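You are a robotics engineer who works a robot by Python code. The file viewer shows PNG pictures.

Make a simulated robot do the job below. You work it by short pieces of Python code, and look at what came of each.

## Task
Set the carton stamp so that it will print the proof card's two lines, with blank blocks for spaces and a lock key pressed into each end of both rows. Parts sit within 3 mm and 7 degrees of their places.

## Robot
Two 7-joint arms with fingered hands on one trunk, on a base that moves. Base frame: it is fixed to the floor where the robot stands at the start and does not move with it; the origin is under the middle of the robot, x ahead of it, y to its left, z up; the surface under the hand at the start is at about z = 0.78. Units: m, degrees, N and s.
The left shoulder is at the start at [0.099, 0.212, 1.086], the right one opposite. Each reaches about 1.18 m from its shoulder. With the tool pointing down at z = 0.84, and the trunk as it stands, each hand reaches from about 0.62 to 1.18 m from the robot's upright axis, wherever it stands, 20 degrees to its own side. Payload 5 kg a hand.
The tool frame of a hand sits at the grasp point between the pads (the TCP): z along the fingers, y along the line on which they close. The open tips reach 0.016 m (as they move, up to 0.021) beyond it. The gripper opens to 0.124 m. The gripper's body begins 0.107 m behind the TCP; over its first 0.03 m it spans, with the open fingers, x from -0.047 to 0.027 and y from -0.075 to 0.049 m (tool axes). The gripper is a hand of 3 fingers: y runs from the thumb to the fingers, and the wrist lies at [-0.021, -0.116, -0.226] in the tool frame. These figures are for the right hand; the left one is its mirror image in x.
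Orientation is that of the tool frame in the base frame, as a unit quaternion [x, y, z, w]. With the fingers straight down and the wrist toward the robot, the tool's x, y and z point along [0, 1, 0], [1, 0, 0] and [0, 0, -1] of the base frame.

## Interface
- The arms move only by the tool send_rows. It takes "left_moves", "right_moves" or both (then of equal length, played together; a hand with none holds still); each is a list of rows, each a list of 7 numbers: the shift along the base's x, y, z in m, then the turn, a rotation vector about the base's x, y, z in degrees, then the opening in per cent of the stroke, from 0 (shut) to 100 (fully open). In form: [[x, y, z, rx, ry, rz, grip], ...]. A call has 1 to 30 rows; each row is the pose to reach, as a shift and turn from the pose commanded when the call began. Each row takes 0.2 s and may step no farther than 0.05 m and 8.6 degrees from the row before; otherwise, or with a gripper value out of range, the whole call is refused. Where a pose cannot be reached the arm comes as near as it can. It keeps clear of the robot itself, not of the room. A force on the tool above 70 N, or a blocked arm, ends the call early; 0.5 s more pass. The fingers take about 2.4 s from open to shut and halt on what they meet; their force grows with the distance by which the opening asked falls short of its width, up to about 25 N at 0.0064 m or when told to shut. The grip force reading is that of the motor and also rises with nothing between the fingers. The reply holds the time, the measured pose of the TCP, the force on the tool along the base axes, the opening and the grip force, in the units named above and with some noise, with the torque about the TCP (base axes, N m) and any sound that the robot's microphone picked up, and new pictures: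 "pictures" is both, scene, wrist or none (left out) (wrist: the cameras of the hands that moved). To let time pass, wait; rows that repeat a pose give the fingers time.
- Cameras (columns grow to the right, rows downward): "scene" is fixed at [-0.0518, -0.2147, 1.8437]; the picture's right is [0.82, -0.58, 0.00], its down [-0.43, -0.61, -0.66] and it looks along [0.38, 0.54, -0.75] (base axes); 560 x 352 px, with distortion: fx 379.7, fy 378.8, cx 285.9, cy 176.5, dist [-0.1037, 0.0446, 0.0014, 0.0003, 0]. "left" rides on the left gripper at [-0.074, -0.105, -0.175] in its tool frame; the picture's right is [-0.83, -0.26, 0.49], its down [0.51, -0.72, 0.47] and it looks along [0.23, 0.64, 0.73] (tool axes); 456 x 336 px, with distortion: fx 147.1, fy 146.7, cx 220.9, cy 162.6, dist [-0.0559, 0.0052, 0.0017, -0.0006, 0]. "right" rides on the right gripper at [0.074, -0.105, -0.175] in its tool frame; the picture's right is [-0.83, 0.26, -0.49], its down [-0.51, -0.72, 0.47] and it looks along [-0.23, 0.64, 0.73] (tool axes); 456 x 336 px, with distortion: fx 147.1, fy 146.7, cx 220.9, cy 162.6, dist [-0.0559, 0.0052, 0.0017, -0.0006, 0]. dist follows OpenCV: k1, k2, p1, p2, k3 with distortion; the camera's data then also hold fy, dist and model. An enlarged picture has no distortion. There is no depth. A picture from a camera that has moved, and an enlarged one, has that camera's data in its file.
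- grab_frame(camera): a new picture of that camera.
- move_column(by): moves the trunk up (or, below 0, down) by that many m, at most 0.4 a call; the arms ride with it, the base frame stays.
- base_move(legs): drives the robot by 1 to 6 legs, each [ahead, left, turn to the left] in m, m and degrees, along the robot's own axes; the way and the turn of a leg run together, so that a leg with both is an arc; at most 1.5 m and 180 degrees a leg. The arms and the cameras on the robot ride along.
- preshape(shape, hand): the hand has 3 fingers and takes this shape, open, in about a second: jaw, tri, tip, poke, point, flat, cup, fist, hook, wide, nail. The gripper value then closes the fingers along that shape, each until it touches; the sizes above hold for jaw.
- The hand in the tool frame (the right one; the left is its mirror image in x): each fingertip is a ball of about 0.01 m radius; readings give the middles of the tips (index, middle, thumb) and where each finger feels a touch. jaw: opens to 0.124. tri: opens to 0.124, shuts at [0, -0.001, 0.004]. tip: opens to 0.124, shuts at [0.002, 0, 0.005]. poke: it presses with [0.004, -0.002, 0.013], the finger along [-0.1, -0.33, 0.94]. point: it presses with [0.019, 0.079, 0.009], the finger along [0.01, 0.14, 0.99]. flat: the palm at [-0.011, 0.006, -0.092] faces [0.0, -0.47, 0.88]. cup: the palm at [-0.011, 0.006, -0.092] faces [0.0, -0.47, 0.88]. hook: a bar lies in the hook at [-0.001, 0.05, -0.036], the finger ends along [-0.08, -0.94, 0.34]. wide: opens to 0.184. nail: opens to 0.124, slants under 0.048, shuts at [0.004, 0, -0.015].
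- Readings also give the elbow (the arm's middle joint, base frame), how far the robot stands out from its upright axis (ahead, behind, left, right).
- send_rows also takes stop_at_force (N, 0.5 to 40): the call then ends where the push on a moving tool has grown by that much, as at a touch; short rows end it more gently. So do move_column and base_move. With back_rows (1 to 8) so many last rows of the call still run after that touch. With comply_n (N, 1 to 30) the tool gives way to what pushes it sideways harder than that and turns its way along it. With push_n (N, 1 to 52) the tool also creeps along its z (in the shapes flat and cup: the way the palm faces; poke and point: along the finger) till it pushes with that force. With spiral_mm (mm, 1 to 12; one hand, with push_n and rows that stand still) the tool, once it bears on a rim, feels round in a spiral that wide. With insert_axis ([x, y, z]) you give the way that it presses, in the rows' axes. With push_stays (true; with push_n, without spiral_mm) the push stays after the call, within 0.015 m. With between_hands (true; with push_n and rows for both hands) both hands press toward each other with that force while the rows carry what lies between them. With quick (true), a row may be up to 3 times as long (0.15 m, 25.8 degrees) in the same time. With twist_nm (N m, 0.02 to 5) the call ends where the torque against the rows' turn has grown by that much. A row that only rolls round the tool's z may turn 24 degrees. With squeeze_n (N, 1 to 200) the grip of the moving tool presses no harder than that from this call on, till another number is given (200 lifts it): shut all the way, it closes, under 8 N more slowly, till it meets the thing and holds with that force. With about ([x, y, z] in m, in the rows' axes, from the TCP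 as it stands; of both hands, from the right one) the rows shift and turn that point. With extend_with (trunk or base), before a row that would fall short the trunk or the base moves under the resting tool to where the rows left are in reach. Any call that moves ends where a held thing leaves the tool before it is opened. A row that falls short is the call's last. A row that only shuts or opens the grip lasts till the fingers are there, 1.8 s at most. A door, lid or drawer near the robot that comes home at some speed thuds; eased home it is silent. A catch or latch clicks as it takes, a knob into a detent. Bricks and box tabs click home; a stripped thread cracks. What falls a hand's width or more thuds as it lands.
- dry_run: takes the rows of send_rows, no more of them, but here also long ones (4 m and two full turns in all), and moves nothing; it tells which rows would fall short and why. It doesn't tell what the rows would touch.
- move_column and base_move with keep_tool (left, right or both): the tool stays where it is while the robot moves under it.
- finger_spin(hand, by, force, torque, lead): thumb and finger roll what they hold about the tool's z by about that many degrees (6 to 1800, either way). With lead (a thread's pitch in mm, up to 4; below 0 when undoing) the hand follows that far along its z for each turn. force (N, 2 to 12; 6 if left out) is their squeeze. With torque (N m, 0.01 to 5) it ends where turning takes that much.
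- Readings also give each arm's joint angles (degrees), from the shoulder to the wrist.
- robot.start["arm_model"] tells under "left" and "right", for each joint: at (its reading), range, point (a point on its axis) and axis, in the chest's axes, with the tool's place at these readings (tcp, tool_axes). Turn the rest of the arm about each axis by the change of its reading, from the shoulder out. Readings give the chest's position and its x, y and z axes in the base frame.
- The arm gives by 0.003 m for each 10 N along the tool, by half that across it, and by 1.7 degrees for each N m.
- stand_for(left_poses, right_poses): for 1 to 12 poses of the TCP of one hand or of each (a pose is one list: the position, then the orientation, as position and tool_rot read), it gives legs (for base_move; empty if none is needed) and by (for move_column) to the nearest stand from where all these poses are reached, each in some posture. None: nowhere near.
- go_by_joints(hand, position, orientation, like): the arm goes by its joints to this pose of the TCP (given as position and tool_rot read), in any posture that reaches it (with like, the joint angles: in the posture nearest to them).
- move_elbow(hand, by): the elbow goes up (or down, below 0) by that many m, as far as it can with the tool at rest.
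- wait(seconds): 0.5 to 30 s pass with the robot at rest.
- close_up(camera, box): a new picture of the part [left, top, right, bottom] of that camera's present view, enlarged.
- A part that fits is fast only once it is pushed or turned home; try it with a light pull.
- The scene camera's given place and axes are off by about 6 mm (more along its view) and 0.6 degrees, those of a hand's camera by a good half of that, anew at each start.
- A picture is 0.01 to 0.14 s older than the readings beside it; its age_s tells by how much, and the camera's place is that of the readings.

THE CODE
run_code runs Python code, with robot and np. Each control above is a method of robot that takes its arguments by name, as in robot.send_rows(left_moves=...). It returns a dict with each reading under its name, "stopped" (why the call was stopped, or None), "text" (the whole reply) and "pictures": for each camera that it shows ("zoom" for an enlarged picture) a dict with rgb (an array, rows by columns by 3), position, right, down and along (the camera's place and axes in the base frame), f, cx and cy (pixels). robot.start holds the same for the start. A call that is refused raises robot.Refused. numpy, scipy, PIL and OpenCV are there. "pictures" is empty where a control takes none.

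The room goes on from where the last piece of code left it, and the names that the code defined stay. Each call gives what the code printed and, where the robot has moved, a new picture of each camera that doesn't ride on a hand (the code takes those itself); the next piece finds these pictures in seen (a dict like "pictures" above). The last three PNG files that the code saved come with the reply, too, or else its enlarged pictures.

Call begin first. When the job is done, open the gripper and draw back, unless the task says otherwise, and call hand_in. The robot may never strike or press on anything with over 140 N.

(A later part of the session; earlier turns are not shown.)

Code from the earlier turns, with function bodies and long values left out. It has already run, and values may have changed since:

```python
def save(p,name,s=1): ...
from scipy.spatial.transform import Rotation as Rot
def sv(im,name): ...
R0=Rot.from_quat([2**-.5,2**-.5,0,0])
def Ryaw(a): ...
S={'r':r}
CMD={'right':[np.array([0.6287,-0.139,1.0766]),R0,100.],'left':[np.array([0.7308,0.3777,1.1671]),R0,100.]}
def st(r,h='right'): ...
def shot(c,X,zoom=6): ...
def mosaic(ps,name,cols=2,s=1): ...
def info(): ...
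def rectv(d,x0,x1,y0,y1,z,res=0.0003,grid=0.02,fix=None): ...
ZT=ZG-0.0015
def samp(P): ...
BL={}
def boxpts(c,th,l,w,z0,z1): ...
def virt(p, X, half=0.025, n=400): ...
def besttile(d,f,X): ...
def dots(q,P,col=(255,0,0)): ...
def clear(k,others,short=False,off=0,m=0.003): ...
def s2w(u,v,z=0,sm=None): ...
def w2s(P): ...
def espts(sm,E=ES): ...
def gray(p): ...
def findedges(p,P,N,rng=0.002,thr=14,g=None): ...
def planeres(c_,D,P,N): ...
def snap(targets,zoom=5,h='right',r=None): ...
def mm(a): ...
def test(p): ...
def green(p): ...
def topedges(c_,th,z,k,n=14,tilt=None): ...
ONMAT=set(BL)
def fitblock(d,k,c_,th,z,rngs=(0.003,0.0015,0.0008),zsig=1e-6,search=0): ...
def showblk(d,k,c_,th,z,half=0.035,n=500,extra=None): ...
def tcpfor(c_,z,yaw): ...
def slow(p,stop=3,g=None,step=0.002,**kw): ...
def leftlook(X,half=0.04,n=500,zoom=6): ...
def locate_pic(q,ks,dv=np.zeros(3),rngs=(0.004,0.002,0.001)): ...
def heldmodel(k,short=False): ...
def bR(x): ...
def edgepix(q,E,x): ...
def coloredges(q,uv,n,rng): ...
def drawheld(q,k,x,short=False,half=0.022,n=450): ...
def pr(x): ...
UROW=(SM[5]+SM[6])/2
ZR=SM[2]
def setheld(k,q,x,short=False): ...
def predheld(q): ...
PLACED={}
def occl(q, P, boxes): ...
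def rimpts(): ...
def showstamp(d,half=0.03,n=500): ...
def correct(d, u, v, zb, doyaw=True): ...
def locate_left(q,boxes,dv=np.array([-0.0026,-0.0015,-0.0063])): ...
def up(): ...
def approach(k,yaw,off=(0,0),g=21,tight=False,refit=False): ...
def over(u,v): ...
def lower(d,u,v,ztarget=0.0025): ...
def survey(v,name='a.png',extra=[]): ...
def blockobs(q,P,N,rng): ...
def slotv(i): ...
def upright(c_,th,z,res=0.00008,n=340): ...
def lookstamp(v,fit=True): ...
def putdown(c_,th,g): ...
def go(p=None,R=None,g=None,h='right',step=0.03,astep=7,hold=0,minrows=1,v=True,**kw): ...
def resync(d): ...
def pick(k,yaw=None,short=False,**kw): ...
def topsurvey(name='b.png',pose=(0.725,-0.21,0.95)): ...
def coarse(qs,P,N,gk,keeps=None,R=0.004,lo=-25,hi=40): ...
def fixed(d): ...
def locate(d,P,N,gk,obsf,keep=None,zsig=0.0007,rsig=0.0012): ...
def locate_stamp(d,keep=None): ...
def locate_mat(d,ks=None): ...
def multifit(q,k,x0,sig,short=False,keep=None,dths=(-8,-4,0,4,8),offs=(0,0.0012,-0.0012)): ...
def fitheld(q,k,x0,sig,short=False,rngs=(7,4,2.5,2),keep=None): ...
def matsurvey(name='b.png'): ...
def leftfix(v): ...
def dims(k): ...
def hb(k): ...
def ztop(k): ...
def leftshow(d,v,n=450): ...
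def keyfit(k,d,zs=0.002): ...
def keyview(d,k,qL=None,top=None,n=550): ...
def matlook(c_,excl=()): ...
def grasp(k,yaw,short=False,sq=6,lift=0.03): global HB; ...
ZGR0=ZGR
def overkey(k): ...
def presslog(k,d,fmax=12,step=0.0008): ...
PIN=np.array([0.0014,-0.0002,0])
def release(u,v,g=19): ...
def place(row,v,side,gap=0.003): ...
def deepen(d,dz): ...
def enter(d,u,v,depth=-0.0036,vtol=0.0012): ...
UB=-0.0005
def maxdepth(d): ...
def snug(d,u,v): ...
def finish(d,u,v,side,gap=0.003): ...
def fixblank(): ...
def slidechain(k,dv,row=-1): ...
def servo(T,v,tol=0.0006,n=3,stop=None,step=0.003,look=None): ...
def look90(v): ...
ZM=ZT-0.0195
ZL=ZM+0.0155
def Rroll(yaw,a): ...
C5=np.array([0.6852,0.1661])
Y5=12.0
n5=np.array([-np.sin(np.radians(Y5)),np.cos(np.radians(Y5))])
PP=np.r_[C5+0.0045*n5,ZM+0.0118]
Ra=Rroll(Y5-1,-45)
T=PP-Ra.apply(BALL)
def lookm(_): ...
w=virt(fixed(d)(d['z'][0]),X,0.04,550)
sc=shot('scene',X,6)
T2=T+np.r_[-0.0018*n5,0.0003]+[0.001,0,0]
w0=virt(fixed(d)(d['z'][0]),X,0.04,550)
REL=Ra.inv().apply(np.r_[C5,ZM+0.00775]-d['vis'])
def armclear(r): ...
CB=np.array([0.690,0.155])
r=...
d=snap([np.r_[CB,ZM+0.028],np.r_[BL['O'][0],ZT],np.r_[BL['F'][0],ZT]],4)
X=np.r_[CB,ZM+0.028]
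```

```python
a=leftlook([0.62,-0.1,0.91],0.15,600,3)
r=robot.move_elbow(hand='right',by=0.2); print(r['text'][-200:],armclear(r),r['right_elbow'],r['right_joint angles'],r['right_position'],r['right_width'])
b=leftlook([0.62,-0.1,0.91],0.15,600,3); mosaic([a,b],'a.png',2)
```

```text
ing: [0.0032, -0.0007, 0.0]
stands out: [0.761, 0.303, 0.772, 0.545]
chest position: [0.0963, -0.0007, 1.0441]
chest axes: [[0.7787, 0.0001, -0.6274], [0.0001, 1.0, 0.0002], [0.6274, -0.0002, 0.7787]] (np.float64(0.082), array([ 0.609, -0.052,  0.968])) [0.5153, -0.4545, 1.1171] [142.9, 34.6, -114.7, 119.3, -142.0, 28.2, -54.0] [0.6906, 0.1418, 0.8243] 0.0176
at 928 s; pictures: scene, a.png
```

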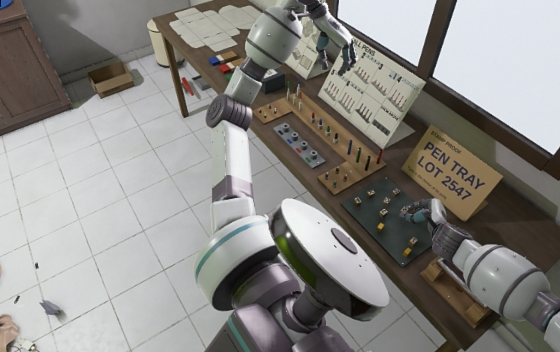

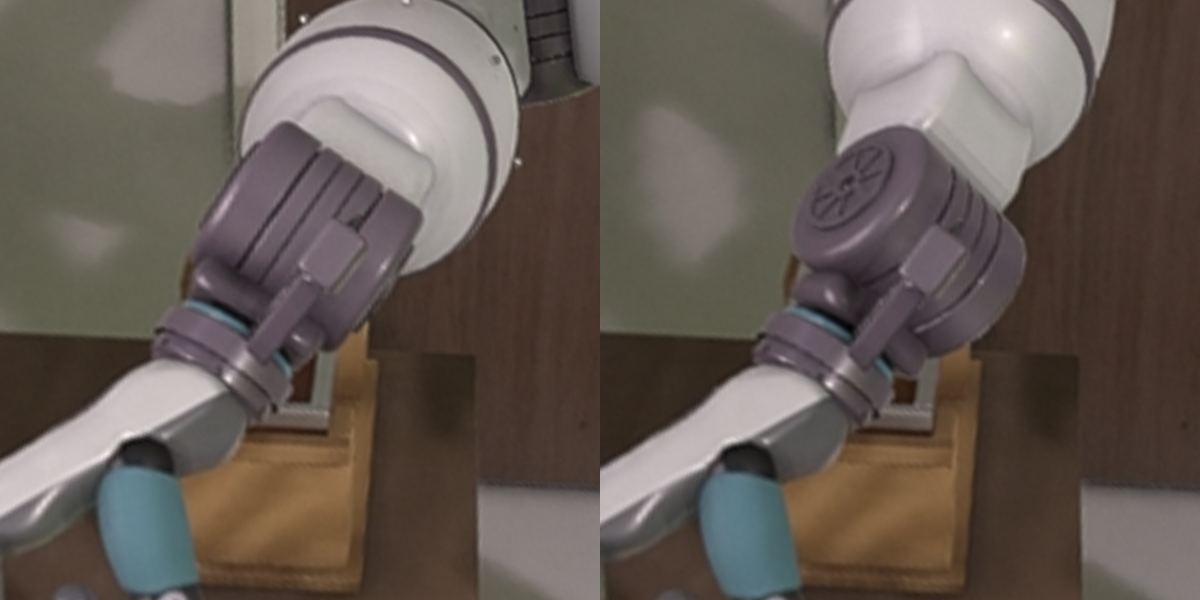

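```python
CB=np.array([0.690,0.162])
for yw in (0,-10,-20):
    Rb=Rroll(yw,45); r=go(np.r_[CB,ZM+0.028]-Rb.apply(REL),Rb,astep=4,step=0.006,v=False); print(yw,armclear(r),r['right_width'],r['right_elbow'],r['right_joint angles'])
    assert armclear(r)[0]>0.08
def look5():
    d=snap([np.r_[CB,ZM+0.02],np.r_[BL['O'][0],ZT]],4); locate_mat(d,ONMAT-{'3'}); resync(d); return d
d=look5(); S['bias']=d['tcp']-d['vis']
r=slow(np.r_[CB,ZM+0.0102+0.006]-Rb.apply(REL),2,step=0.002); print(armclear(r)); assert armclear(r)[0]>0.085
d=look5(); print(mm(d['vis']+Rb.apply(REL)-np.r_[CB,ZM+0.0102])); S['bias']=d['tcp']-d['vis']
r=slow(np.r_[CB,ZM+0.0102-0.001]-Rb.apply(REL),1.5,step=0.0008); print(armclear(r),r.get('right_touch'))
d=look5(); print(mm(d['vis']+Rb.apply(REL)-np.r_[CB,ZM+0.0102]),d['r']['right_mean force'])
X=np.r_[CB,ZM+0.01]; mosaic([virt(fixed(d)(d['z'][0]),X,0.04,550),leftlook(X,0.04,550)],'a.png',2)
```

```text
0 (np.float64(0.081), array([ 0.575, -0.024,  0.965])) 0.0176 [0.5263, -0.449, 1.0858] [137.9, 33.4, -109.0, 122.8, -148.0, 44.6, -44.1]
-10 (np.float64(0.095), array([ 0.546, -0.002,  0.965])) 0.0172 [0.5349, -0.4301, 1.0764] [136.4, 31.2, -106.9, 125.5, -150.7, 57.6, -35.4]
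-20 (np.float64(0.112), array([0.518, 0.025, 0.965])) 0.0179 [0.5489, -0.4042, 1.0682] [134.9, 27.8, -105.3, 127.1, -151.5, 70.9, -27.9]
(np.float64(0.104), array([0.518, 0.027, 0.954]))
[0.5 0.8 5.1]
(np.float64(0.101), array([0.517, 0.027, 0.95 ])) [[0.0018, 0.0106, 0.0055], None, [-0.0005, -0.0126, 0.0027]]
[ 0.1  0.3 -0.8] [-0.02, -0.03, 0.19]
at 936 s; pictures: scene, a.png
```

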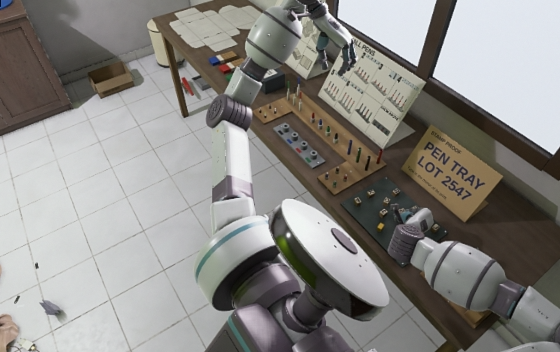

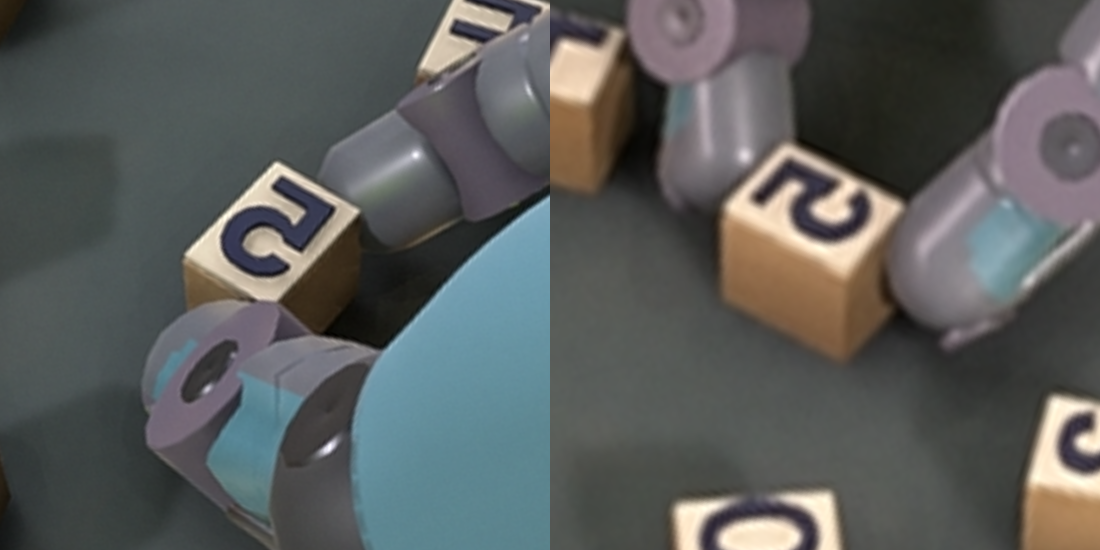

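```python
r=slow(CMD['right'][0]-[0,0,0.002],1.5,step=0.0005); print(st(r)[:110])
r=go(g=25,hold=3); print(r.get('right_touch'))
go(CMD['right'][0]+[0,0,0.012],step=0.003,v=False); r=go(CMD['right'][0]+[0,0,0.05],step=0.01,v=False); print(armclear(r))
r=go([0.69,0.15,0.90],Rroll(-10,20),v=False); r=go([0.69,0.15,0.93],Ryaw(0),v=False); info()
r=robot.move_elbow(hand='right',by=1.17-r['right_elbow'][2]) if r['right_elbow'][2]<1.15 else r; print(r['right_elbow'])
BL['5']=[CB.copy(),-18.]; ONMAT.add('5'); matsurvey('a.png'); print(BL['5']); d=topsurvey(); fixblank()
```

```text
STOP stopped in row 4 (right hand): the force on the tool changed [-0.4, -0.2, 0.5] [[0.0026, 0.0101, 0.0049], None, [0.0002, -0.0123, 0.0042]]
t=937.8 pos=[0.6862, 0.1516, 0.8057] yaw/tilt=[ 44.7  -8.1 -18.6] F=[-0.4, -0.2, 0.5] w=0.0186 gf=3.7 stop=sto
t=939.7 pos=[0.6863, 0.1516, 0.8056] yaw/tilt=[ 44.7  -8.1 -18.6] F=[0.12, 0.0, 0.38] w=0.0299 gf=0.0 stop=None
None
(np.float64(0.151), array([0.517, 0.027, 1.012]))
   j [153.0, 15.9, -98.4, 110.0, -106.5, 83.4, -84.0] elbow [0.5428, -0.3103, 1.212]
[0.5428, -0.3103, 1.212]
961 {'3': ([-0.7, 4.0], 1.3, True), '4': ([0.0, -0.0], 0.1, True), '5': ([0.1, -0.1], -0.9, True), '7': ([-0.1, 0.0], 0.1, True), 'B': ([-0.0, 0.0], 0.1, True), 'F': ([0.2, 0.1], 0.6, True), 'K': ([-0.0, 0.1], -0.3, True), 'L': ([-0.1, 0.0], -0.3, True), 'O': ([-0.1, -0.0], 0.1, True), 'k1': ([0.3, -0.8], -0.1, True), 'k4': ([-0.1, -0.1], -0.1, True)}
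[array([0.69 , 0.162]), -18.0]
   [('k2', 21.9, 71.3, ('w', np.float64(11.9))), ('Y', 22.3, 55.7, np.float64(1.11)), ('A', 22.1, 40.2, np.float64(1.0)), ('R', 21.6, 24.7, np.float64(1.03)), ('T2', 22.5, 7.8, np.float64(1.08)), ('b1', 22.3, -8.0, ('w', np.float64(13.0))), ('N', 22.1, -23.6, np.float64(0.96)), ('E', 21.4, -39.4, np.float64(0.97)), ('P', 22.0, -55.5, np.float64(1.04)), ('k3', 21.9, -71.3, ('w', np.float64(11.5)))] pitch [15.6 15.5 15.5 16.9 15.8 15.6 15.8 16.1 15.8]
   [('2', -21.9, -12.8, np.float64(1.18)), ('b2', -21.9, -28.9, ('w', np.float64(13.1))), ('T1', -21.6, -47.8, np.float64(1.14))] pitch [16.1 18.9]
at 950 s; pictures: scene, a.png, b.png
```

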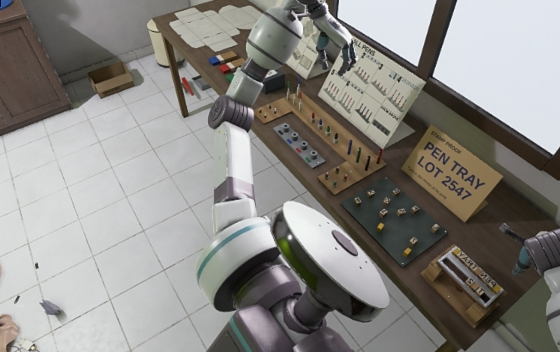

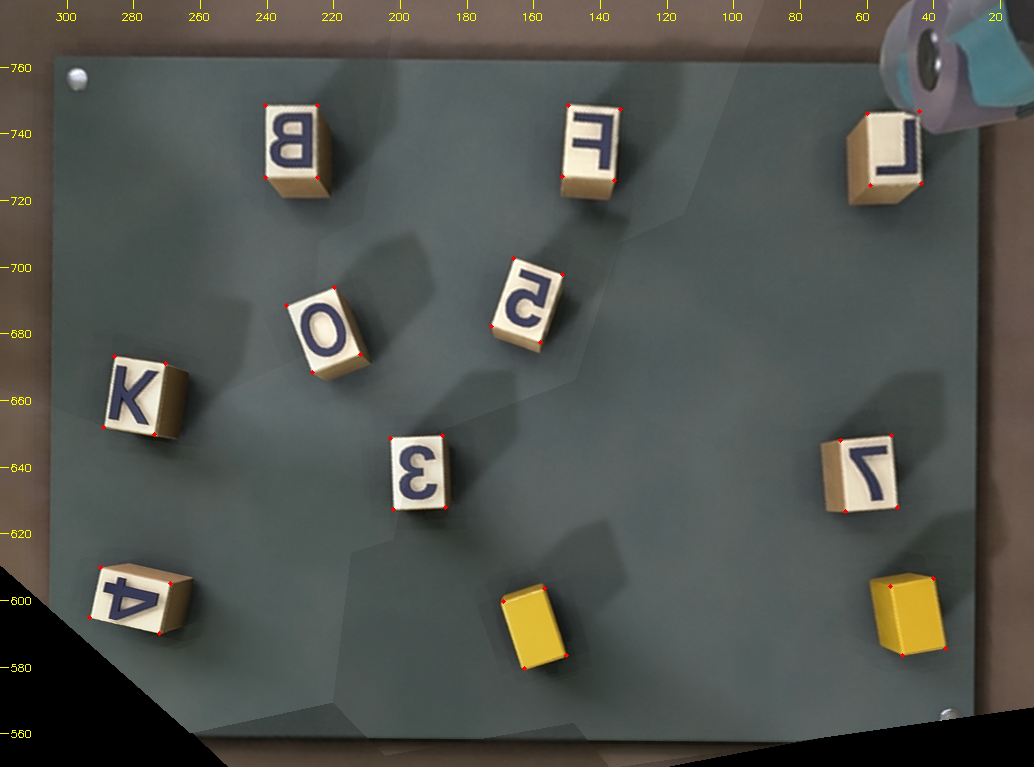

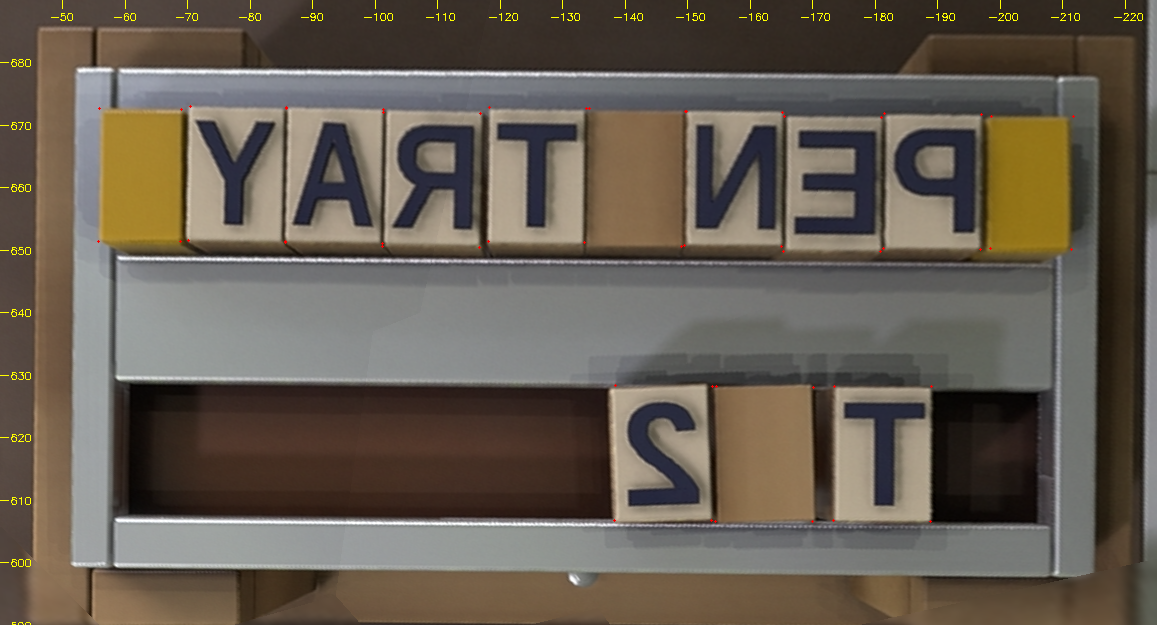

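```python
PLACED['b2'][0]=s2w(-UROW,-0.0289)[:2]
def slidechain(k,dv,row=-1):
    v=w2s(np.r_[PLACED[k][0],0])[1]; T=s2w(row*UROW-0.0004,v,0.0218)-R0.apply(PIN)
    up(); go([T[0],T[1],CMD['right'][0][2]],Ryaw(-1.5),g=20,v=False)
    d=servo(T+[0,0,0.014],v); d=servo(T+[0,0,0.003],v,stop=2,n=2); d=servo(T,v,0.0008,2,stop=2,step=0.001)
    r=go(g=0,hold=2,squeeze_n=3); print(r.get('right_touch')); v0=w2s(d['vis'])[1]
    r=slow(CMD['right'][0]+s2w(0,dv)-s2w(0,0),4,step=0.002); print(st(r)[:120])
    d=lookstamp(v+dv); resync(d); print('   slid',mm(w2s(d['vis'])[1]-v0),mm(w2s(d['vis']+R0.apply(PIN))))
    r=go(g=20,hold=3); print(r['right_fingertips'],r.get('right_touch'))
    d=lookstamp(v+dv); X=d['vis']-[0,0,0.01]; w=virt(besttile(d,fixed(d),X),X,0.045,500)
    go(CMD['right'][0]+[0,0,0.006],step=0.002,v=False); go(CMD['right'][0]+[0,0,0.02],step=0.005,v=False)
    return w
w=slidechain('T1',0.0240)
for k,vv in [('2',0.0079),('b2',-0.0079),('T1',-0.0237)]: PLACED[k][0]=s2w(-UROW,vv)[:2]
d=topsurvey(); fixblank(); save(w,'a.png')
```

```text
at [1.5 1.7 0.2] 297 [-0.2  0.2 -0.2] None
   at [-0.4 -0.9  0.5] 302 [ 0.4  0.  -0.3] None
   at [-0.1  0.4 -0.1] 301 [ 0.2 -0.2 -0. ] None
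   at [ 0.4 -0.2 -0.1] 284 [ 0.  -0.2  0. ] None
   at [-0.1 -0.2  0.3] 285 [ 0.4 -0.2  0.3] None
t=959.4 pos=[0.6188, -0.1828, 0.8952] yaw/tilt=[-0.1  0.1 -1. ] F=[-0.26, 0.07, 0.75] w=0.0193 gf=2.8 stop=None
[[0.0021, 0.0107, 0.0073], None, [-0.0003, -0.0109, 0.0069]]
t=962.2 pos=[0.6181, -0.1586, 0.8959] yaw/tilt=[-0.1  0.1 -1. ] F=[0.3, -0.7, -0.2] w=0.0175 gf=2.8 stop=None
   slid 24.3 [-22.8 -23.6  22.7]
t=964.5 pos=[0.618, -0.1589, 0.8957] yaw/tilt=[-0.1  0.1 -1. ] F=[0.0, 0.09, 0.35] w=0.0250 gf=0.1 stop=None
[[0.0026, 0.0219, 0.005], [-0.0127, -0.0041, -0.0568], [-0.0003, -0.0237, 0.0036]] None
   [('k2', 21.9, 71.4, ('w', np.float64(11.9))), ('Y', 22.2, 55.7, np.float64(1.11)), ('A', 22.1, 40.2, np.float64(1.0)), ('R', 21.5, 24.7, np.float64(1.04)), ('T2', 22.5, 7.7, np.float64(1.08)), ('b1', 22.3, -7.9, ('w', np.float64(12.7))), ('N', 22.2, -23.6, np.float64(0.95)), ('E', 21.6, -39.5, np.float64(0.97)), ('P', 22.0, -55.5, np.float64(1.04)), ('k3', 21.9, -71.3, ('w', np.float64(11.4)))] pitch [15.7 15.5 15.5 17.  15.6 15.7 15.9 16.  15.8]
   [('2', -22.1, 3.0, np.float64(1.18)), ('b2', -21.9, -7.9, ('w', np.float64(4.5))), ('T1', -21.9, -23.7, None)] pitch [10.9 15.8]
at 970 s; pictures: scene, b.png, a.png
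```

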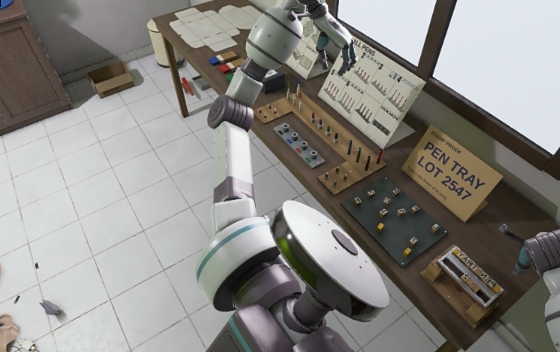

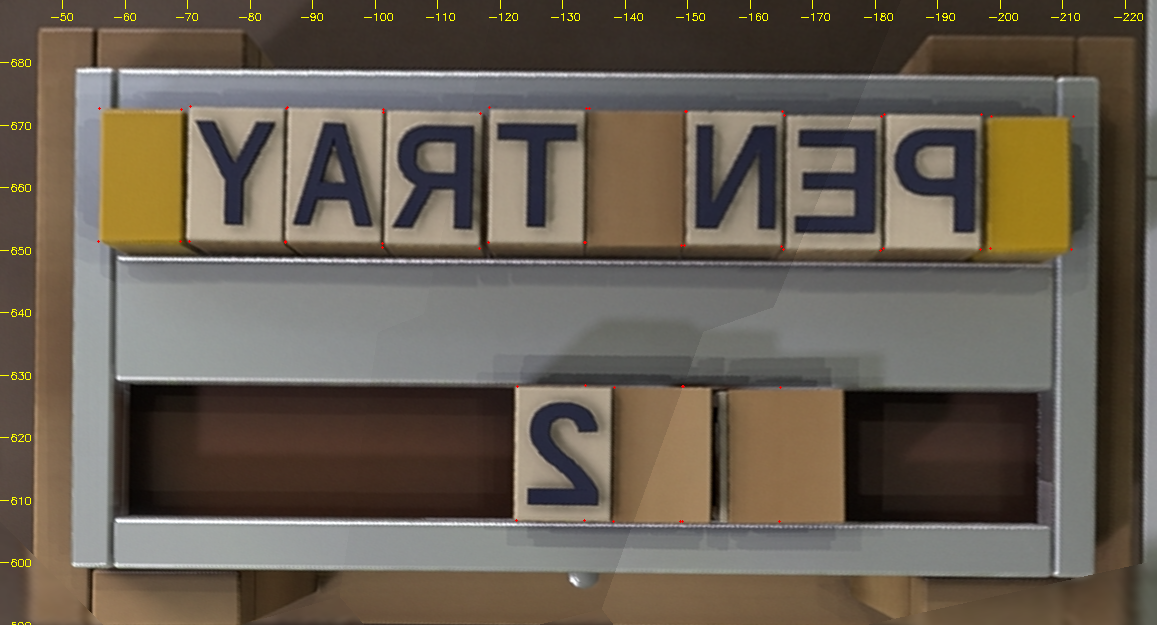

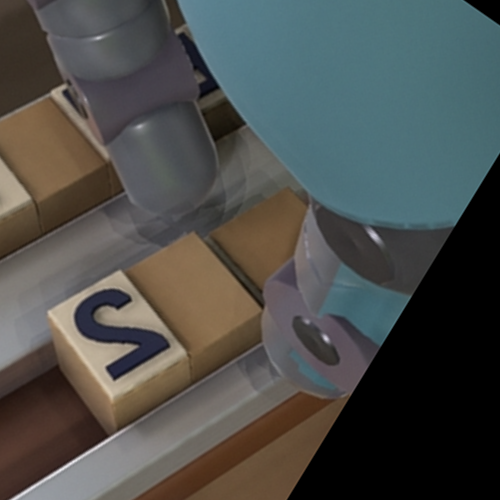

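```python
del PLACED['T1']; PLACED['2'][0]=s2w(-UROW,0.0030)[:2]; PLACED['b2'][0]=s2w(-UROW,-0.0127)[:2]
v=-0.0127; T=s2w(-UROW-0.0004,v,0.0212)-R0.apply(PIN)
up(); go([T[0],T[1],CMD['right'][0][2]],Ryaw(-2),g=20,v=False)
d=servo(T+[0,0,0.014],v); d=servo(T+[0,0,0.003],v,stop=2,n=2); d=servo(T,v,0.0005,3,stop=1.5,step=0.001)
def handview(d,n=450): X=d['vis']-[0,0,0.012]; return virt(besttile(d,fixed(d),X),X,0.04,n)
w0=handview(d)
r=go(g=0,hold=2,squeeze_n=5); print(r.get('right_touch')); d=lookstamp(v); resync(d); w1=handview(d); print(mm(w2s(d['vis'])))
r=go(CMD['right'][0]+[0,0,0.003],step=0.001); d=lookstamp(v); resync(d); w2=handview(d); print(mm(w2s(d['vis'])),d['r'].get('right_touch'),d['r']['right_width'])
mosaic([w0,w1,w2],'a.png',3)
```

```text
at [-0.1 -0.1  0.9] 292 [ 0.  -0.  -0.1] None
   at [ 0.4 -0.4 -0.4] 292 [-0.1  0.1 -0.1] None
   at [0.5 0.4 1.1] 281 [ 0.1 -0.6  0.2] None
   at [ 0.3  0.9 -0.3] 279 [-0.3  0.3 -0.3] None
   at [-0.8 -0.7 -0.2] 279 [-0.2  0.   0.1] None
   at [-0.1  0.  -0.3] 276 [-0.1 -0.4 -0.1] None
t=981.2 pos=[0.6185, -0.1476, 0.8935] yaw/tilt=[ 0.  -0.2 -1.8] F=[-1.35, -0.26, 1.04] w=0.0167 gf=4.7 stop=None
[[0.0027, 0.0106, 0.0081], None, [-0.0002, -0.0109, 0.0083]]
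[-22.7 -13.2  20.9]
t=983.0 pos=[0.6189, -0.1468, 0.8965] yaw/tilt=[ 0.  -0.3 -1.8] F=[-0.3, 0.6, 3.9] w=0.0110 gf=5.1 stop=None
[-21.8 -13.5  24.9] [[0.0018, 0.0104, 0.0129], None, [-0.0003, -0.0117, 0.0127]] 0.0079
at 983 s; pictures: scene, a.png
```

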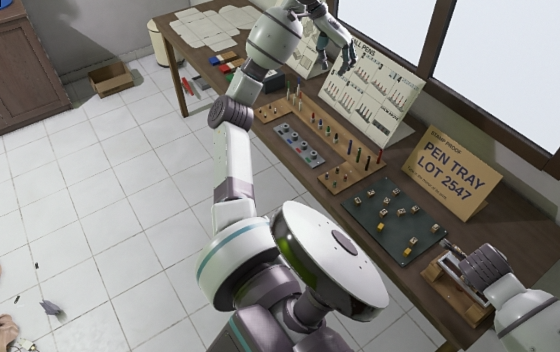

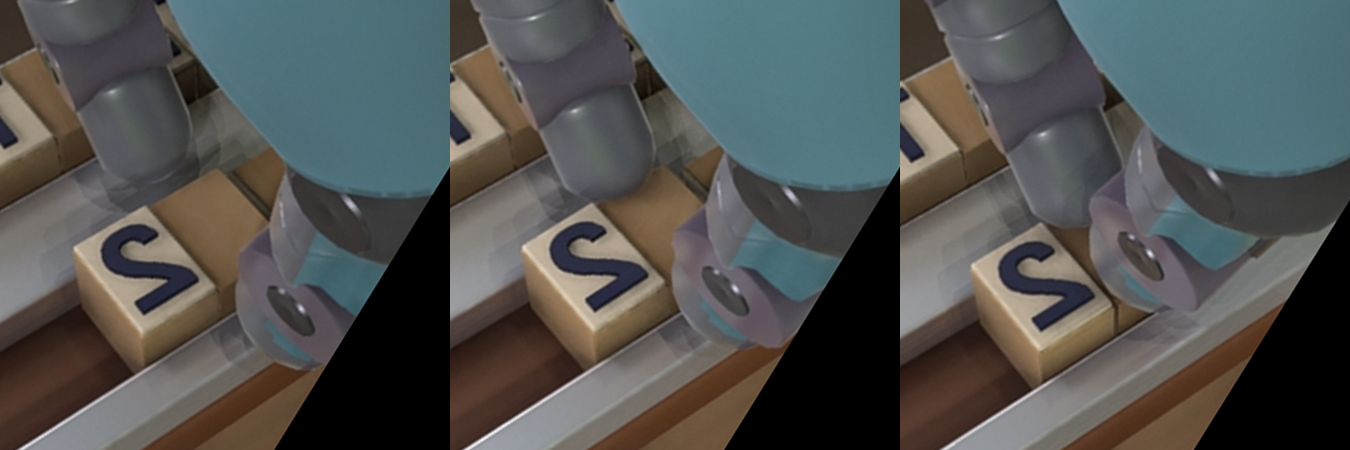

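```python
r=go(g=19,hold=3); go(CMD['right'][0]+[0,0,0.008],step=0.002,v=False)
v=-0.0305; T=s2w(-UROW-0.0004,v,0.0211)-R0.apply(PIN)
d=servo(T+[0,0,0.012],v,n=2); d=servo(T+[0,0,0.003],v,stop=2,n=1); d=servo(T,v,0.0006,2,stop=1.5,step=0.001); w0=handview(d)
r=go(g=0,hold=2,squeeze_n=2); print(r.get('right_touch'),r['right_fingertips']); d=lookstamp(v); resync(d); w1=handview(d); print(mm(w2s(d['vis'])))
r=slow(CMD['right'][0]+s2w(0,-0.005)-s2w(0,0),4,step=0.001); d=lookstamp(v); resync(d); w2=handview(d); print(mm(w2s(d['vis'])),d['r'].get('right_touch'),d['r']['right_mean force'])
mosaic([w0,w1,w2],'a.png',3)
```

```text
t=985.4 pos=[0.6188, -0.1468, 0.897] yaw/tilt=[ 0.  -0.2 -1.8] F=[0.05, 0.08, 0.47] w=0.0233 gf=0.0 stop=None
   at [-1.  -0.6 -1.3] 262 [ 0.2 -0.1  0.1] None
   at [-0.4  0.7 -0.1] 261 [-0.2  0.1  0.3] None
   at [1.4 0.3 0.5] 262 [-0.3 -0.   0.1] None
   at [ 0.2 -1.2  0.2] 261 [ 0.1 -0.3 -0. ] None
   at [ 0.4  0.9 -0.6] 253 [-0.3 -0.   0.4] [[0.0044, 0.0278, 0.0107], None, None]
t=994.8 pos=[0.618, -0.165, 0.8932] yaw/tilt=[ 0.  -0.2 -1.8] F=[-0.24, -0.05, 2.2] w=0.0114 gf=1.6 stop=None
[[0.0032, 0.0091, 0.0116], None, [0.0004, -0.0123, 0.0121]] [[0.0036, 0.0131, 0.0054], [-0.0116, -0.0041, -0.06], [-0.0004, -0.0175, 0.0037]]
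[-22.  -30.8  21.6]
[-22.9 -36.1  21.7] [[0.0028, 0.0093, 0.0119], None, [0.0001, -0.0118, 0.0119]] [0.41, 0.84, 2.59]
at 997 s; pictures: scene, a.png
```

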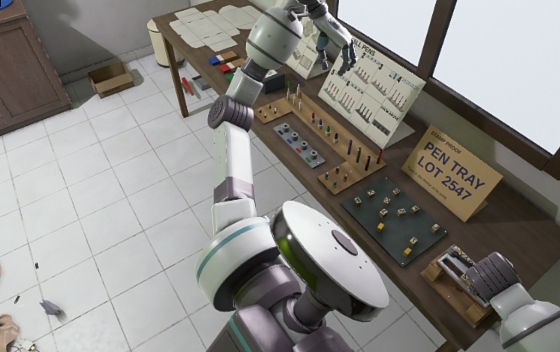

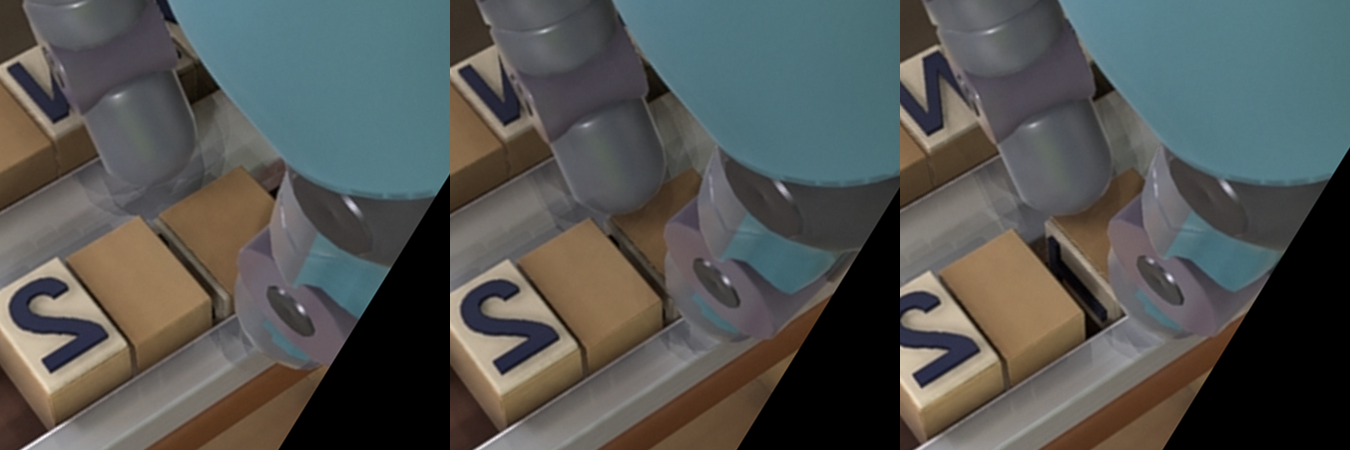

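```python
r=slow(s2w(-0.0225,-0.0452,0.0216),4,step=0.001); d=lookstamp(-0.04); resync(d); print(mm(w2s(d['vis'])),d['r']['right_mean force'])
r=go(g=19,hold=3); go(CMD['right'][0]+[0,0,0.008],step=0.002,v=False); go(CMD['right'][0]+[0,0,0.02],step=0.005,v=False)
d=topsurvey(); sv(rectv(d,0.595,0.64,-0.22,-0.11,ZR+0.006,0.0001,0.005,fixed(d)),'a.png')
```

```text
[-22.5 -43.8  21.8] [0.18, 1.11, 3.4]
t=1001.5 pos=[0.6172, -0.1769, 0.8921] yaw/tilt=[-0.1 -0.2 -1.8] F=[-0.53, 0.21, 1.66] w=0.0250 gf=0.1 stop=None
   [('k2', 21.9, 71.3, ('w', np.float64(11.9))), ('Y', 22.3, 55.6, np.float64(1.13)), ('A', 22.1, 40.2, np.float64(1.0)), ('R', 21.5, 24.6, np.float64(1.05)), ('T2', 22.5, 7.8, np.float64(1.08)), ('b1', 22.3, -8.0, ('w', np.float64(13.1))), ('N', 22.1, -23.6, np.float64(0.96)), ('E', 22.2, -39.6, np.float64(0.96)), ('P', 22.1, -56.1, np.float64(1.04)), ('k3', 21.9, -71.3, ('w', np.float64(11.1)))] pitch [15.7 15.4 15.6 16.8 15.8 15.6 16.  16.5 15.2]
   [('2', -22.0, 4.6, np.float64(1.2)), ('b2', -21.9, -12.7, ('w', np.float64(12.9)))] pitch [17.3]
at 1007 s; pictures: scene, b.png, a.png
```

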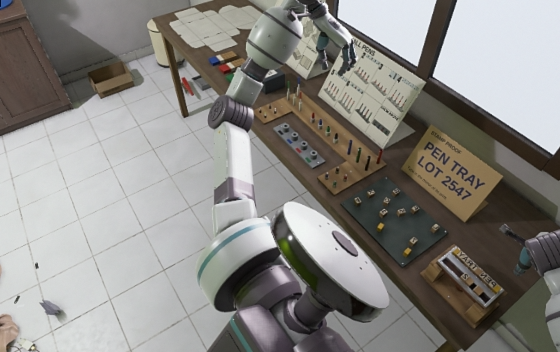

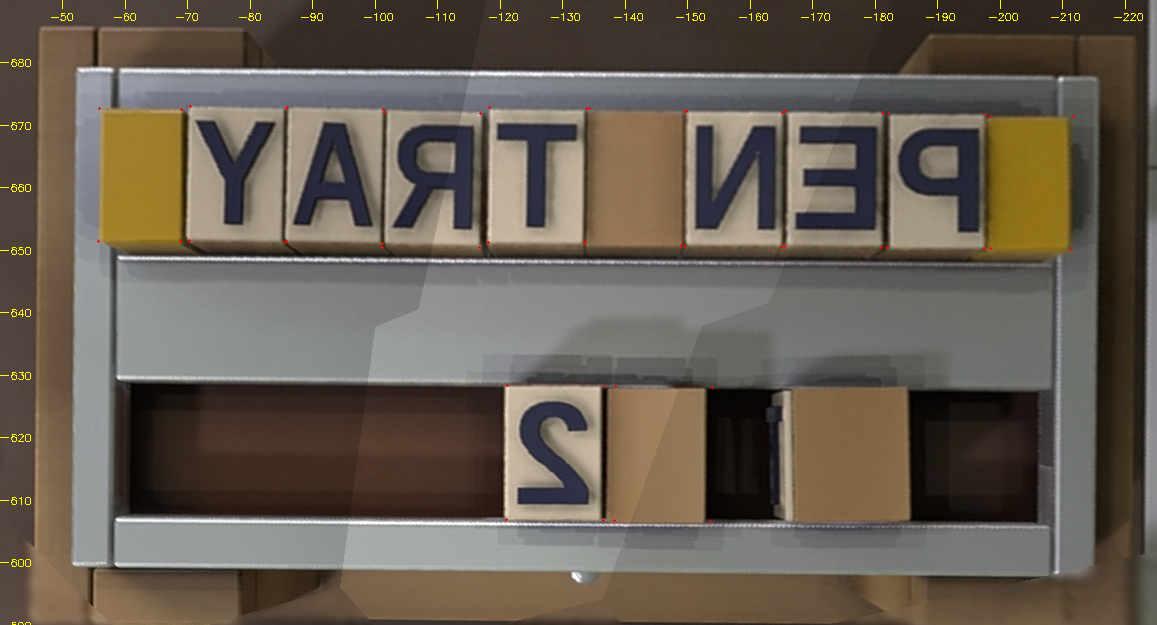

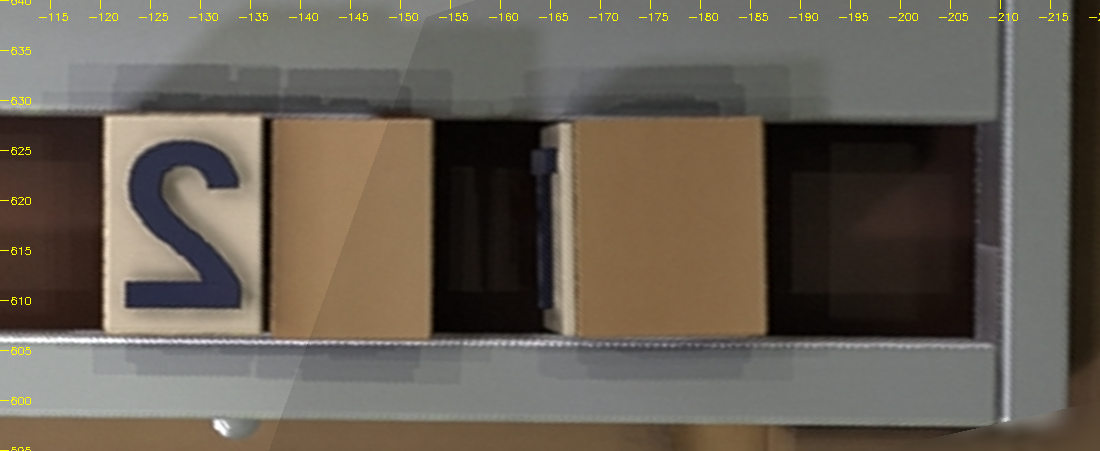

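```python
PLACED['b2'][0]=s2w(-UROW,-0.0118)[:2]
v=-0.042; T=s2w(-UROW-0.0006,v,0.0214)-R0.apply(PIN)
up(); go([T[0],T[1],0.93],Ryaw(-2),g=19,v=False)
d=servo(T+[0,0,0.014],v,n=2); d=servo(T+[0,0,0.003],v,stop=2,n=1); d=servo(T,v,0.0007,2,stop=1.5,step=0.001)
r=go(g=0,hold=2,squeeze_n=2); d=lookstamp(v); resync(d); v0=w2s(d['vis'])[1]
for i in range(2):
    r=slow(CMD['right'][0]+[0,(v0-0.0042)-w2s(d['vis'])[1],0],4,step=0.001); d=lookstamp(v); resync(d); print(mm(w2s(d['vis'])[1]-v0),d['r']['right_mean force'])
    if w2s(d['vis'])[1]-v0<-0.0036: break
r=go(g=18,hold=3); go(CMD['right'][0]+[0,0,0.008],step=0.002,v=False); go(CMD['right'][0]+[0,0,0.02],step=0.005,v=False)
d=topsurvey(); im=rectv(d,0.595,0.64,-0.22,-0.11,ZR+0.006,0.0001,0.005,fixed(d))
ZGR=ZGR0-0.0002; PIN=np.array([0.0016,-0.0002,0])
ws=pick('k1',BL['k1'][1]-2); mosaic(ws,'b.png',2); sv(im,'a.png')
```

```text
at [-1.1 -0.3  0.2] 277 [0.3 0.1 0.3] None
   at [ 0.4 -0.3  0.5] 279 [-0.1 -0.1  0.2] None
   at [ 0.  -0.1 -0.7] 275 [ 0.5 -0.1 -0.1] None
   at [0.7 0.7 0.1] 269 [-0.1 -0.2 -0. ] None
t=1015.5 pos=[0.6185, -0.1755, 0.8951] yaw/tilt=[-0.2 -0.2 -1.8] F=[-0.32, -0.27, 0.96] w=0.0105 gf=1.7 stop=None
-4.0 [0.17, 0.93, 2.75]
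t=1019.3 pos=[0.6184, -0.1802, 0.8936] yaw/tilt=[-0.2 -0.2 -1.8] F=[0.11, 0.04, 0.69] w=0.0199 gf=0.1 stop=None
   [('k2', 21.9, 71.4, ('w', np.float64(11.9))), ('Y', 22.3, 55.7, np.float64(1.12)), ('A', 22.1, 40.2, np.float64(0.99)), ('R', 21.6, 24.7, np.float64(1.03)), ('T2', 22.5, 7.9, np.float64(1.08)), ('b1', 22.3, -8.0, ('w', np.float64(12.9))), ('N', 22.1, -23.5, np.float64(0.96)), ('E', 22.1, -39.5, np.float64(0.97)), ('P', 22.1, -56.0, np.float64(1.04)), ('k3', 21.9, -71.3, ('w', np.float64(11.1)))] pitch [15.7 15.5 15.5 16.8 15.9 15.5 16.  16.5 15.3]
   [('2', -21.8, 4.6, np.float64(1.19)), ('b2', -21.9, -11.8, ('w', np.float64(13.1)))] pitch [16.4]
k1 hover err [-0.2 -2.4  1.7] dv [ 0.6 -0.2 -0. ] 315 j [139.7, 18.1, -96.5, 125.0, -120.7, 83.1, -85.3] elb [0.57, -0.3262, 1.1195]
   down err [-0.  -1.2 -1.8] 256 None [[0.0021, 0.0228, 0.0063], [0.0001, -0.0235, 0.0036]]
   down err [ 0.2 -0.1  0.4] 259
   held: w 0.0177 5.8 tool [2.1 0.7 5.4] dz -0.1 dyaw 2.3 moved [0.4 0.8] [11, 14, 12, 3, 7, 3, 2] 226
at 1038 s; pictures: scene, b.png, a.png
```

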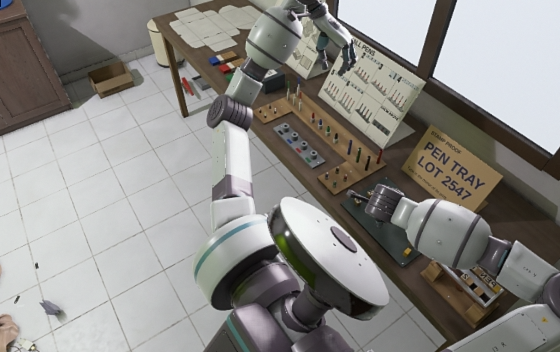

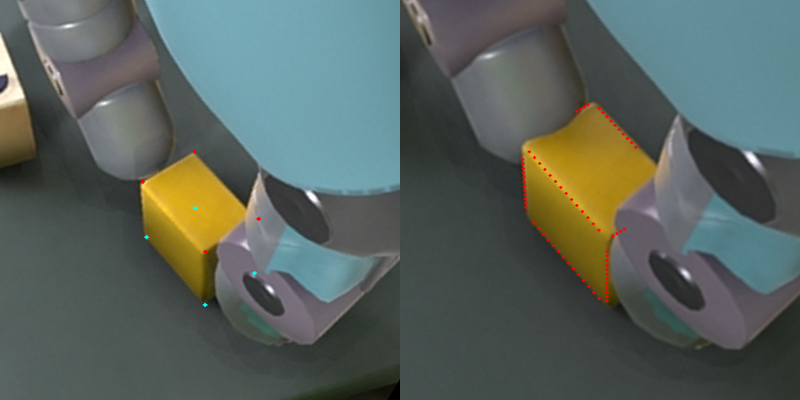

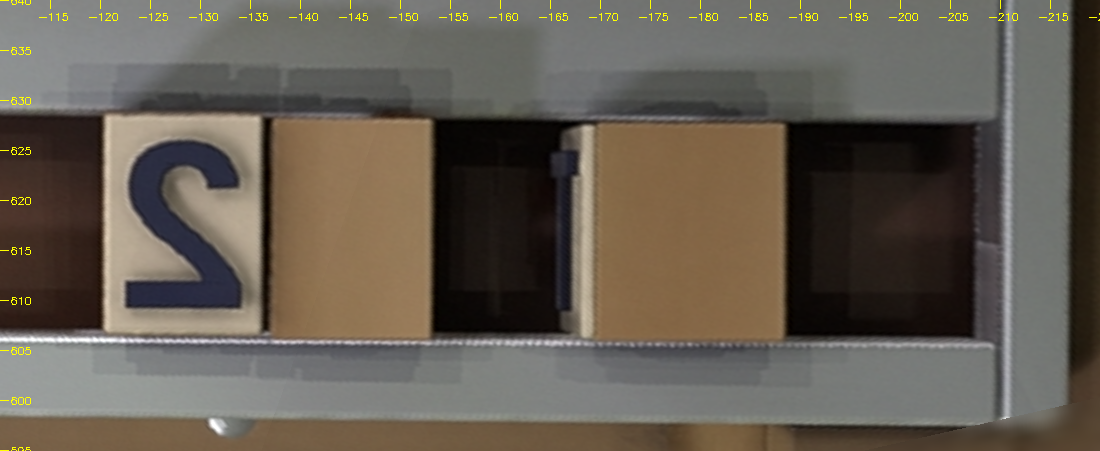

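```python
u=-UROW; S['sb']=np.zeros(3); d=over(u,-0.028); resync(d); S['sb']=np.zeros(3)
d=lower(d,u,-0.028,0.0082)
p,Rb=correct(d,u+UB,-0.0252,0.0078); go(p,Rb,step=0.001,v=False); d=lookstamp(-0.025); w0=showstamp(d,0.036,500)
S['bias']=d['tcp']-CMD['right'][0]
p,Rb=correct(d,u+UB,-0.025,0.002,False); r=slow(p,2,step=0.001); d=lookstamp(-0.025); w1=showstamp(d,0.036,500)
mosaic([w0,w1],'a.png',2)
```

```text
bot [-23.3 -23.4  17.4] yaw -0.3 tilt [0.9 0.3] slip [ 0.2 -0.1] n 281 [6, 0, 12, 8, 10, 2, 0] F [-0.3  0.  -0.4]
  bot [-22.4 -28.4  17.6] yaw -0.1 tilt [2.1 0.4] slip [ 0. -0.] n 290 [9, 14, 12, 10, 10, 3, 1] F [-0.4 -0.2  0.3]
  bot [-22.4 -28.3   8.3] yaw 0.2 tilt [2.3 0.6] slip [-0.  -0.3] n 283 [13, 0, 12, 8, 9, 2, 1] F [ 0.1  0.1 -0.2]
  bot [-22.5 -24.9   7. ] yaw 0.9 tilt [2.7 0.5] slip [ 0.  -0.5] n 278 [13, 0, 6, 5, 9, 3, 1] F [-0.3  0.1 -0.1]
  bot [-22.7 -24.5   2.6] yaw 0.2 tilt [2.6 0.5] slip [-0.2 -0.1] n 273 [14, 0, 3, 2, 8, 2, 0] F [ 0.3 -0.2 -0.1]
at 1050 s; pictures: scene, a.png
```

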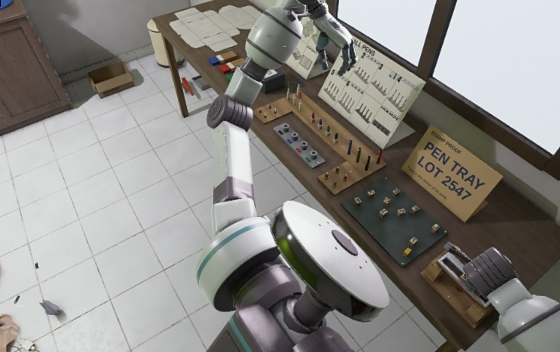

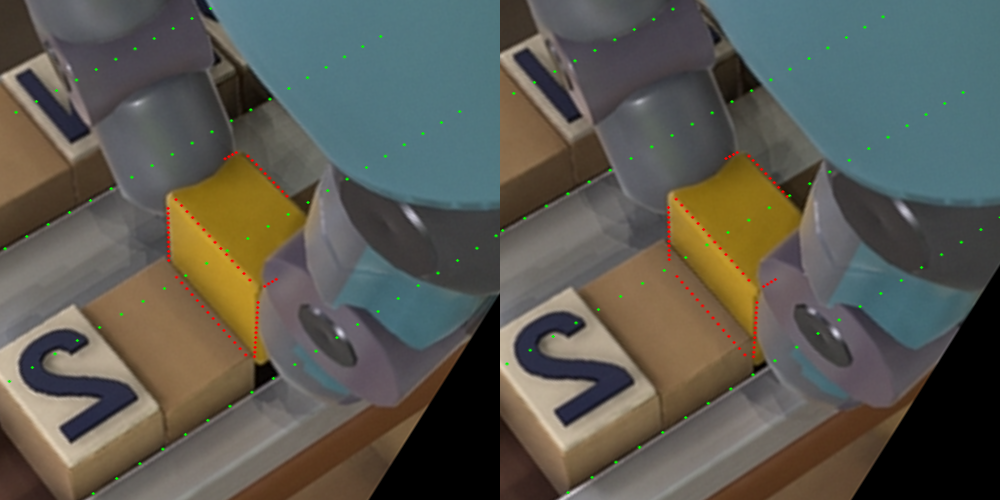

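```python
d=enter(d,u,-0.0245,-0.0028); ims=[]
for vv in (-0.020,-0.0105):
    p,Rb=correct(d,u+UB,vv,-0.0026,False); S['bias']=d['tcp']-CMD['right'][0]
    if d['r']['right_mean force'][2]>1: p[2]=CMD['right'][0][2]+0.001
    r=slow(p,3,step=0.001)
    PLACED['b2'][0]=s2w(u,vv+0.0144)[:2]; PLACED['2'][0]=s2w(u,vv+0.0301)[:2]
    d=lookstamp(vv); ims.append(showstamp(d,0.045,500))
mosaic(ims,'a.png',2)
```

```text
bot [-23.1 -24.7  -2.8] yaw 0.1 tilt [2.  0.5] slip [-0.3 -0. ] n 276 [0, 0, 0, 0, 10, 3, 1] F [ 0.2 -0.1 -0.1]
  bot [-21.9 -20.5  -1.7] yaw 0.8 tilt [2.5 0.7] slip [-0.2 -0.4] n 266 [14, 0, 1, 2, 6, 0, 0] F [-1.1 -0.2 -0.1]
   STOP stopped in row 9 (right hand): the force on the tool changed [-0.5, -0.3, 0.0] [[0.0016, 0.0095, 0.0056], None, [-0.0003, -0.0119, 0.0047]]
  bot [-21.7 -13.5  -3.3] yaw 0.2 tilt [2.6 0.4] slip [-0.2 -0. ] n 269 [14, 0, 4, 5, 6, 0, 0] F [-0.7  0.5 -0.3]
at 1057 s; pictures: scene, a.png
```

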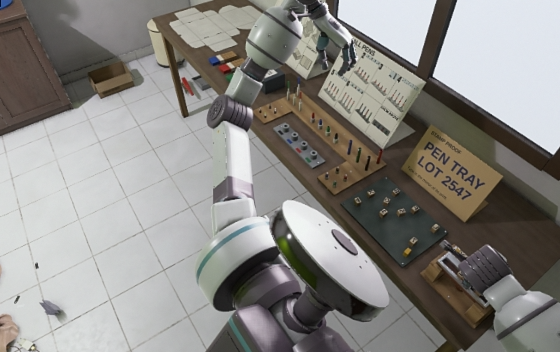

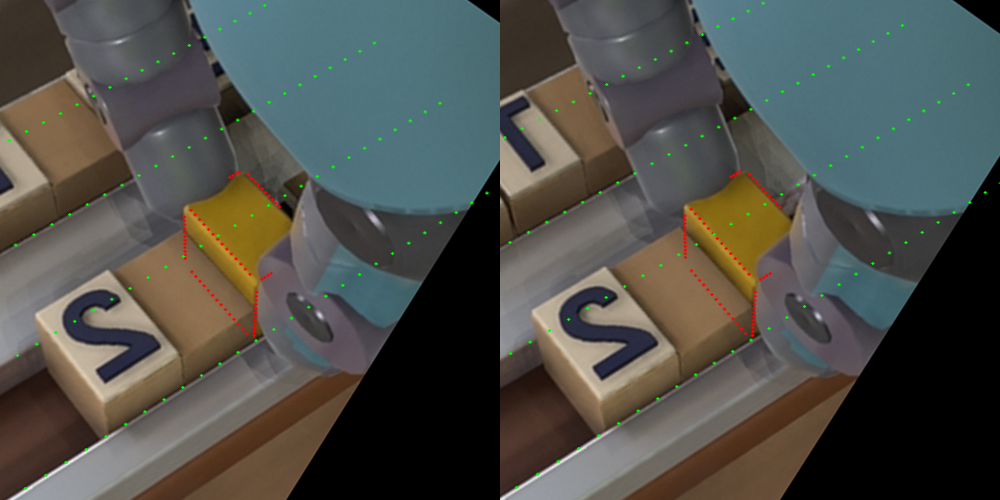

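```python
vv=-0.0052
p,Rb=correct(d,u-0.0009,vv,-0.0022,False); go(p,step=0.001,v=False)
PLACED['b2'][0]=s2w(u,vv+0.0144)[:2]; PLACED['2'][0]=s2w(u,vv+0.0301)[:2]; d=lookstamp(vv); w0=showstamp(d,0.045,450)
p,Rb=correct(d,u-0.0007,vv-0.005,-0.002,False); go(p,step=0.001,v=False); go(CMD['right'][0]+[0,0,0.016],step=0.003,v=False); up()
go([0.60,0.12,0.93],step=0.02,v=False)
w=putdown(np.array([0.592,0.105]),5,22)
d=topsurvey(); mosaic([w0,w],'a.png',2)
```

```text
bot [-22.6  -5.6  -2.2] yaw 0.0 tilt [2.7 0.5] slip [-0.1 -0.1] n 263 [14, 0, 1, 4, 7, 1, 0] F [ 0.3 -0.6  0.2]
   put: height -0.3 [591.8 105.1] 4.8 210 [140.6, 21.2, -98.0, 129.1, -120.4, 90.5, -73.7]
   now k1 [591.4 105.4] 5.9 [14, 4, 12, 0] 268
   [('k2', 21.9, 71.3, ('w', np.float64(11.9))), ('Y', 22.2, 55.6, np.float64(1.11)), ('A', 22.1, 40.1, np.float64(1.0)), ('R', 21.5, 24.6, np.float64(1.03)), ('T2', 22.5, 7.7, np.float64(1.08)), ('b1', 22.3, -8.0, ('w', np.float64(12.8))), ('N', 22.0, -23.7, np.float64(0.96)), ('E', 22.0, -39.7, np.float64(0.95)), ('P', 22.1, -56.1, np.float64(1.03)), ('k3', 21.9, -71.3, ('w', np.float64(11.2)))] pitch [15.7 15.5 15.5 16.9 15.7 15.7 16.  16.4 15.2]
   [('2', -22.2, 23.9, np.float64(1.22)), ('b2', -21.9, 9.2, ('w', np.float64(12.7)))] pitch [14.7]
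at 1084 s; pictures: scene, b.png, a.png
```

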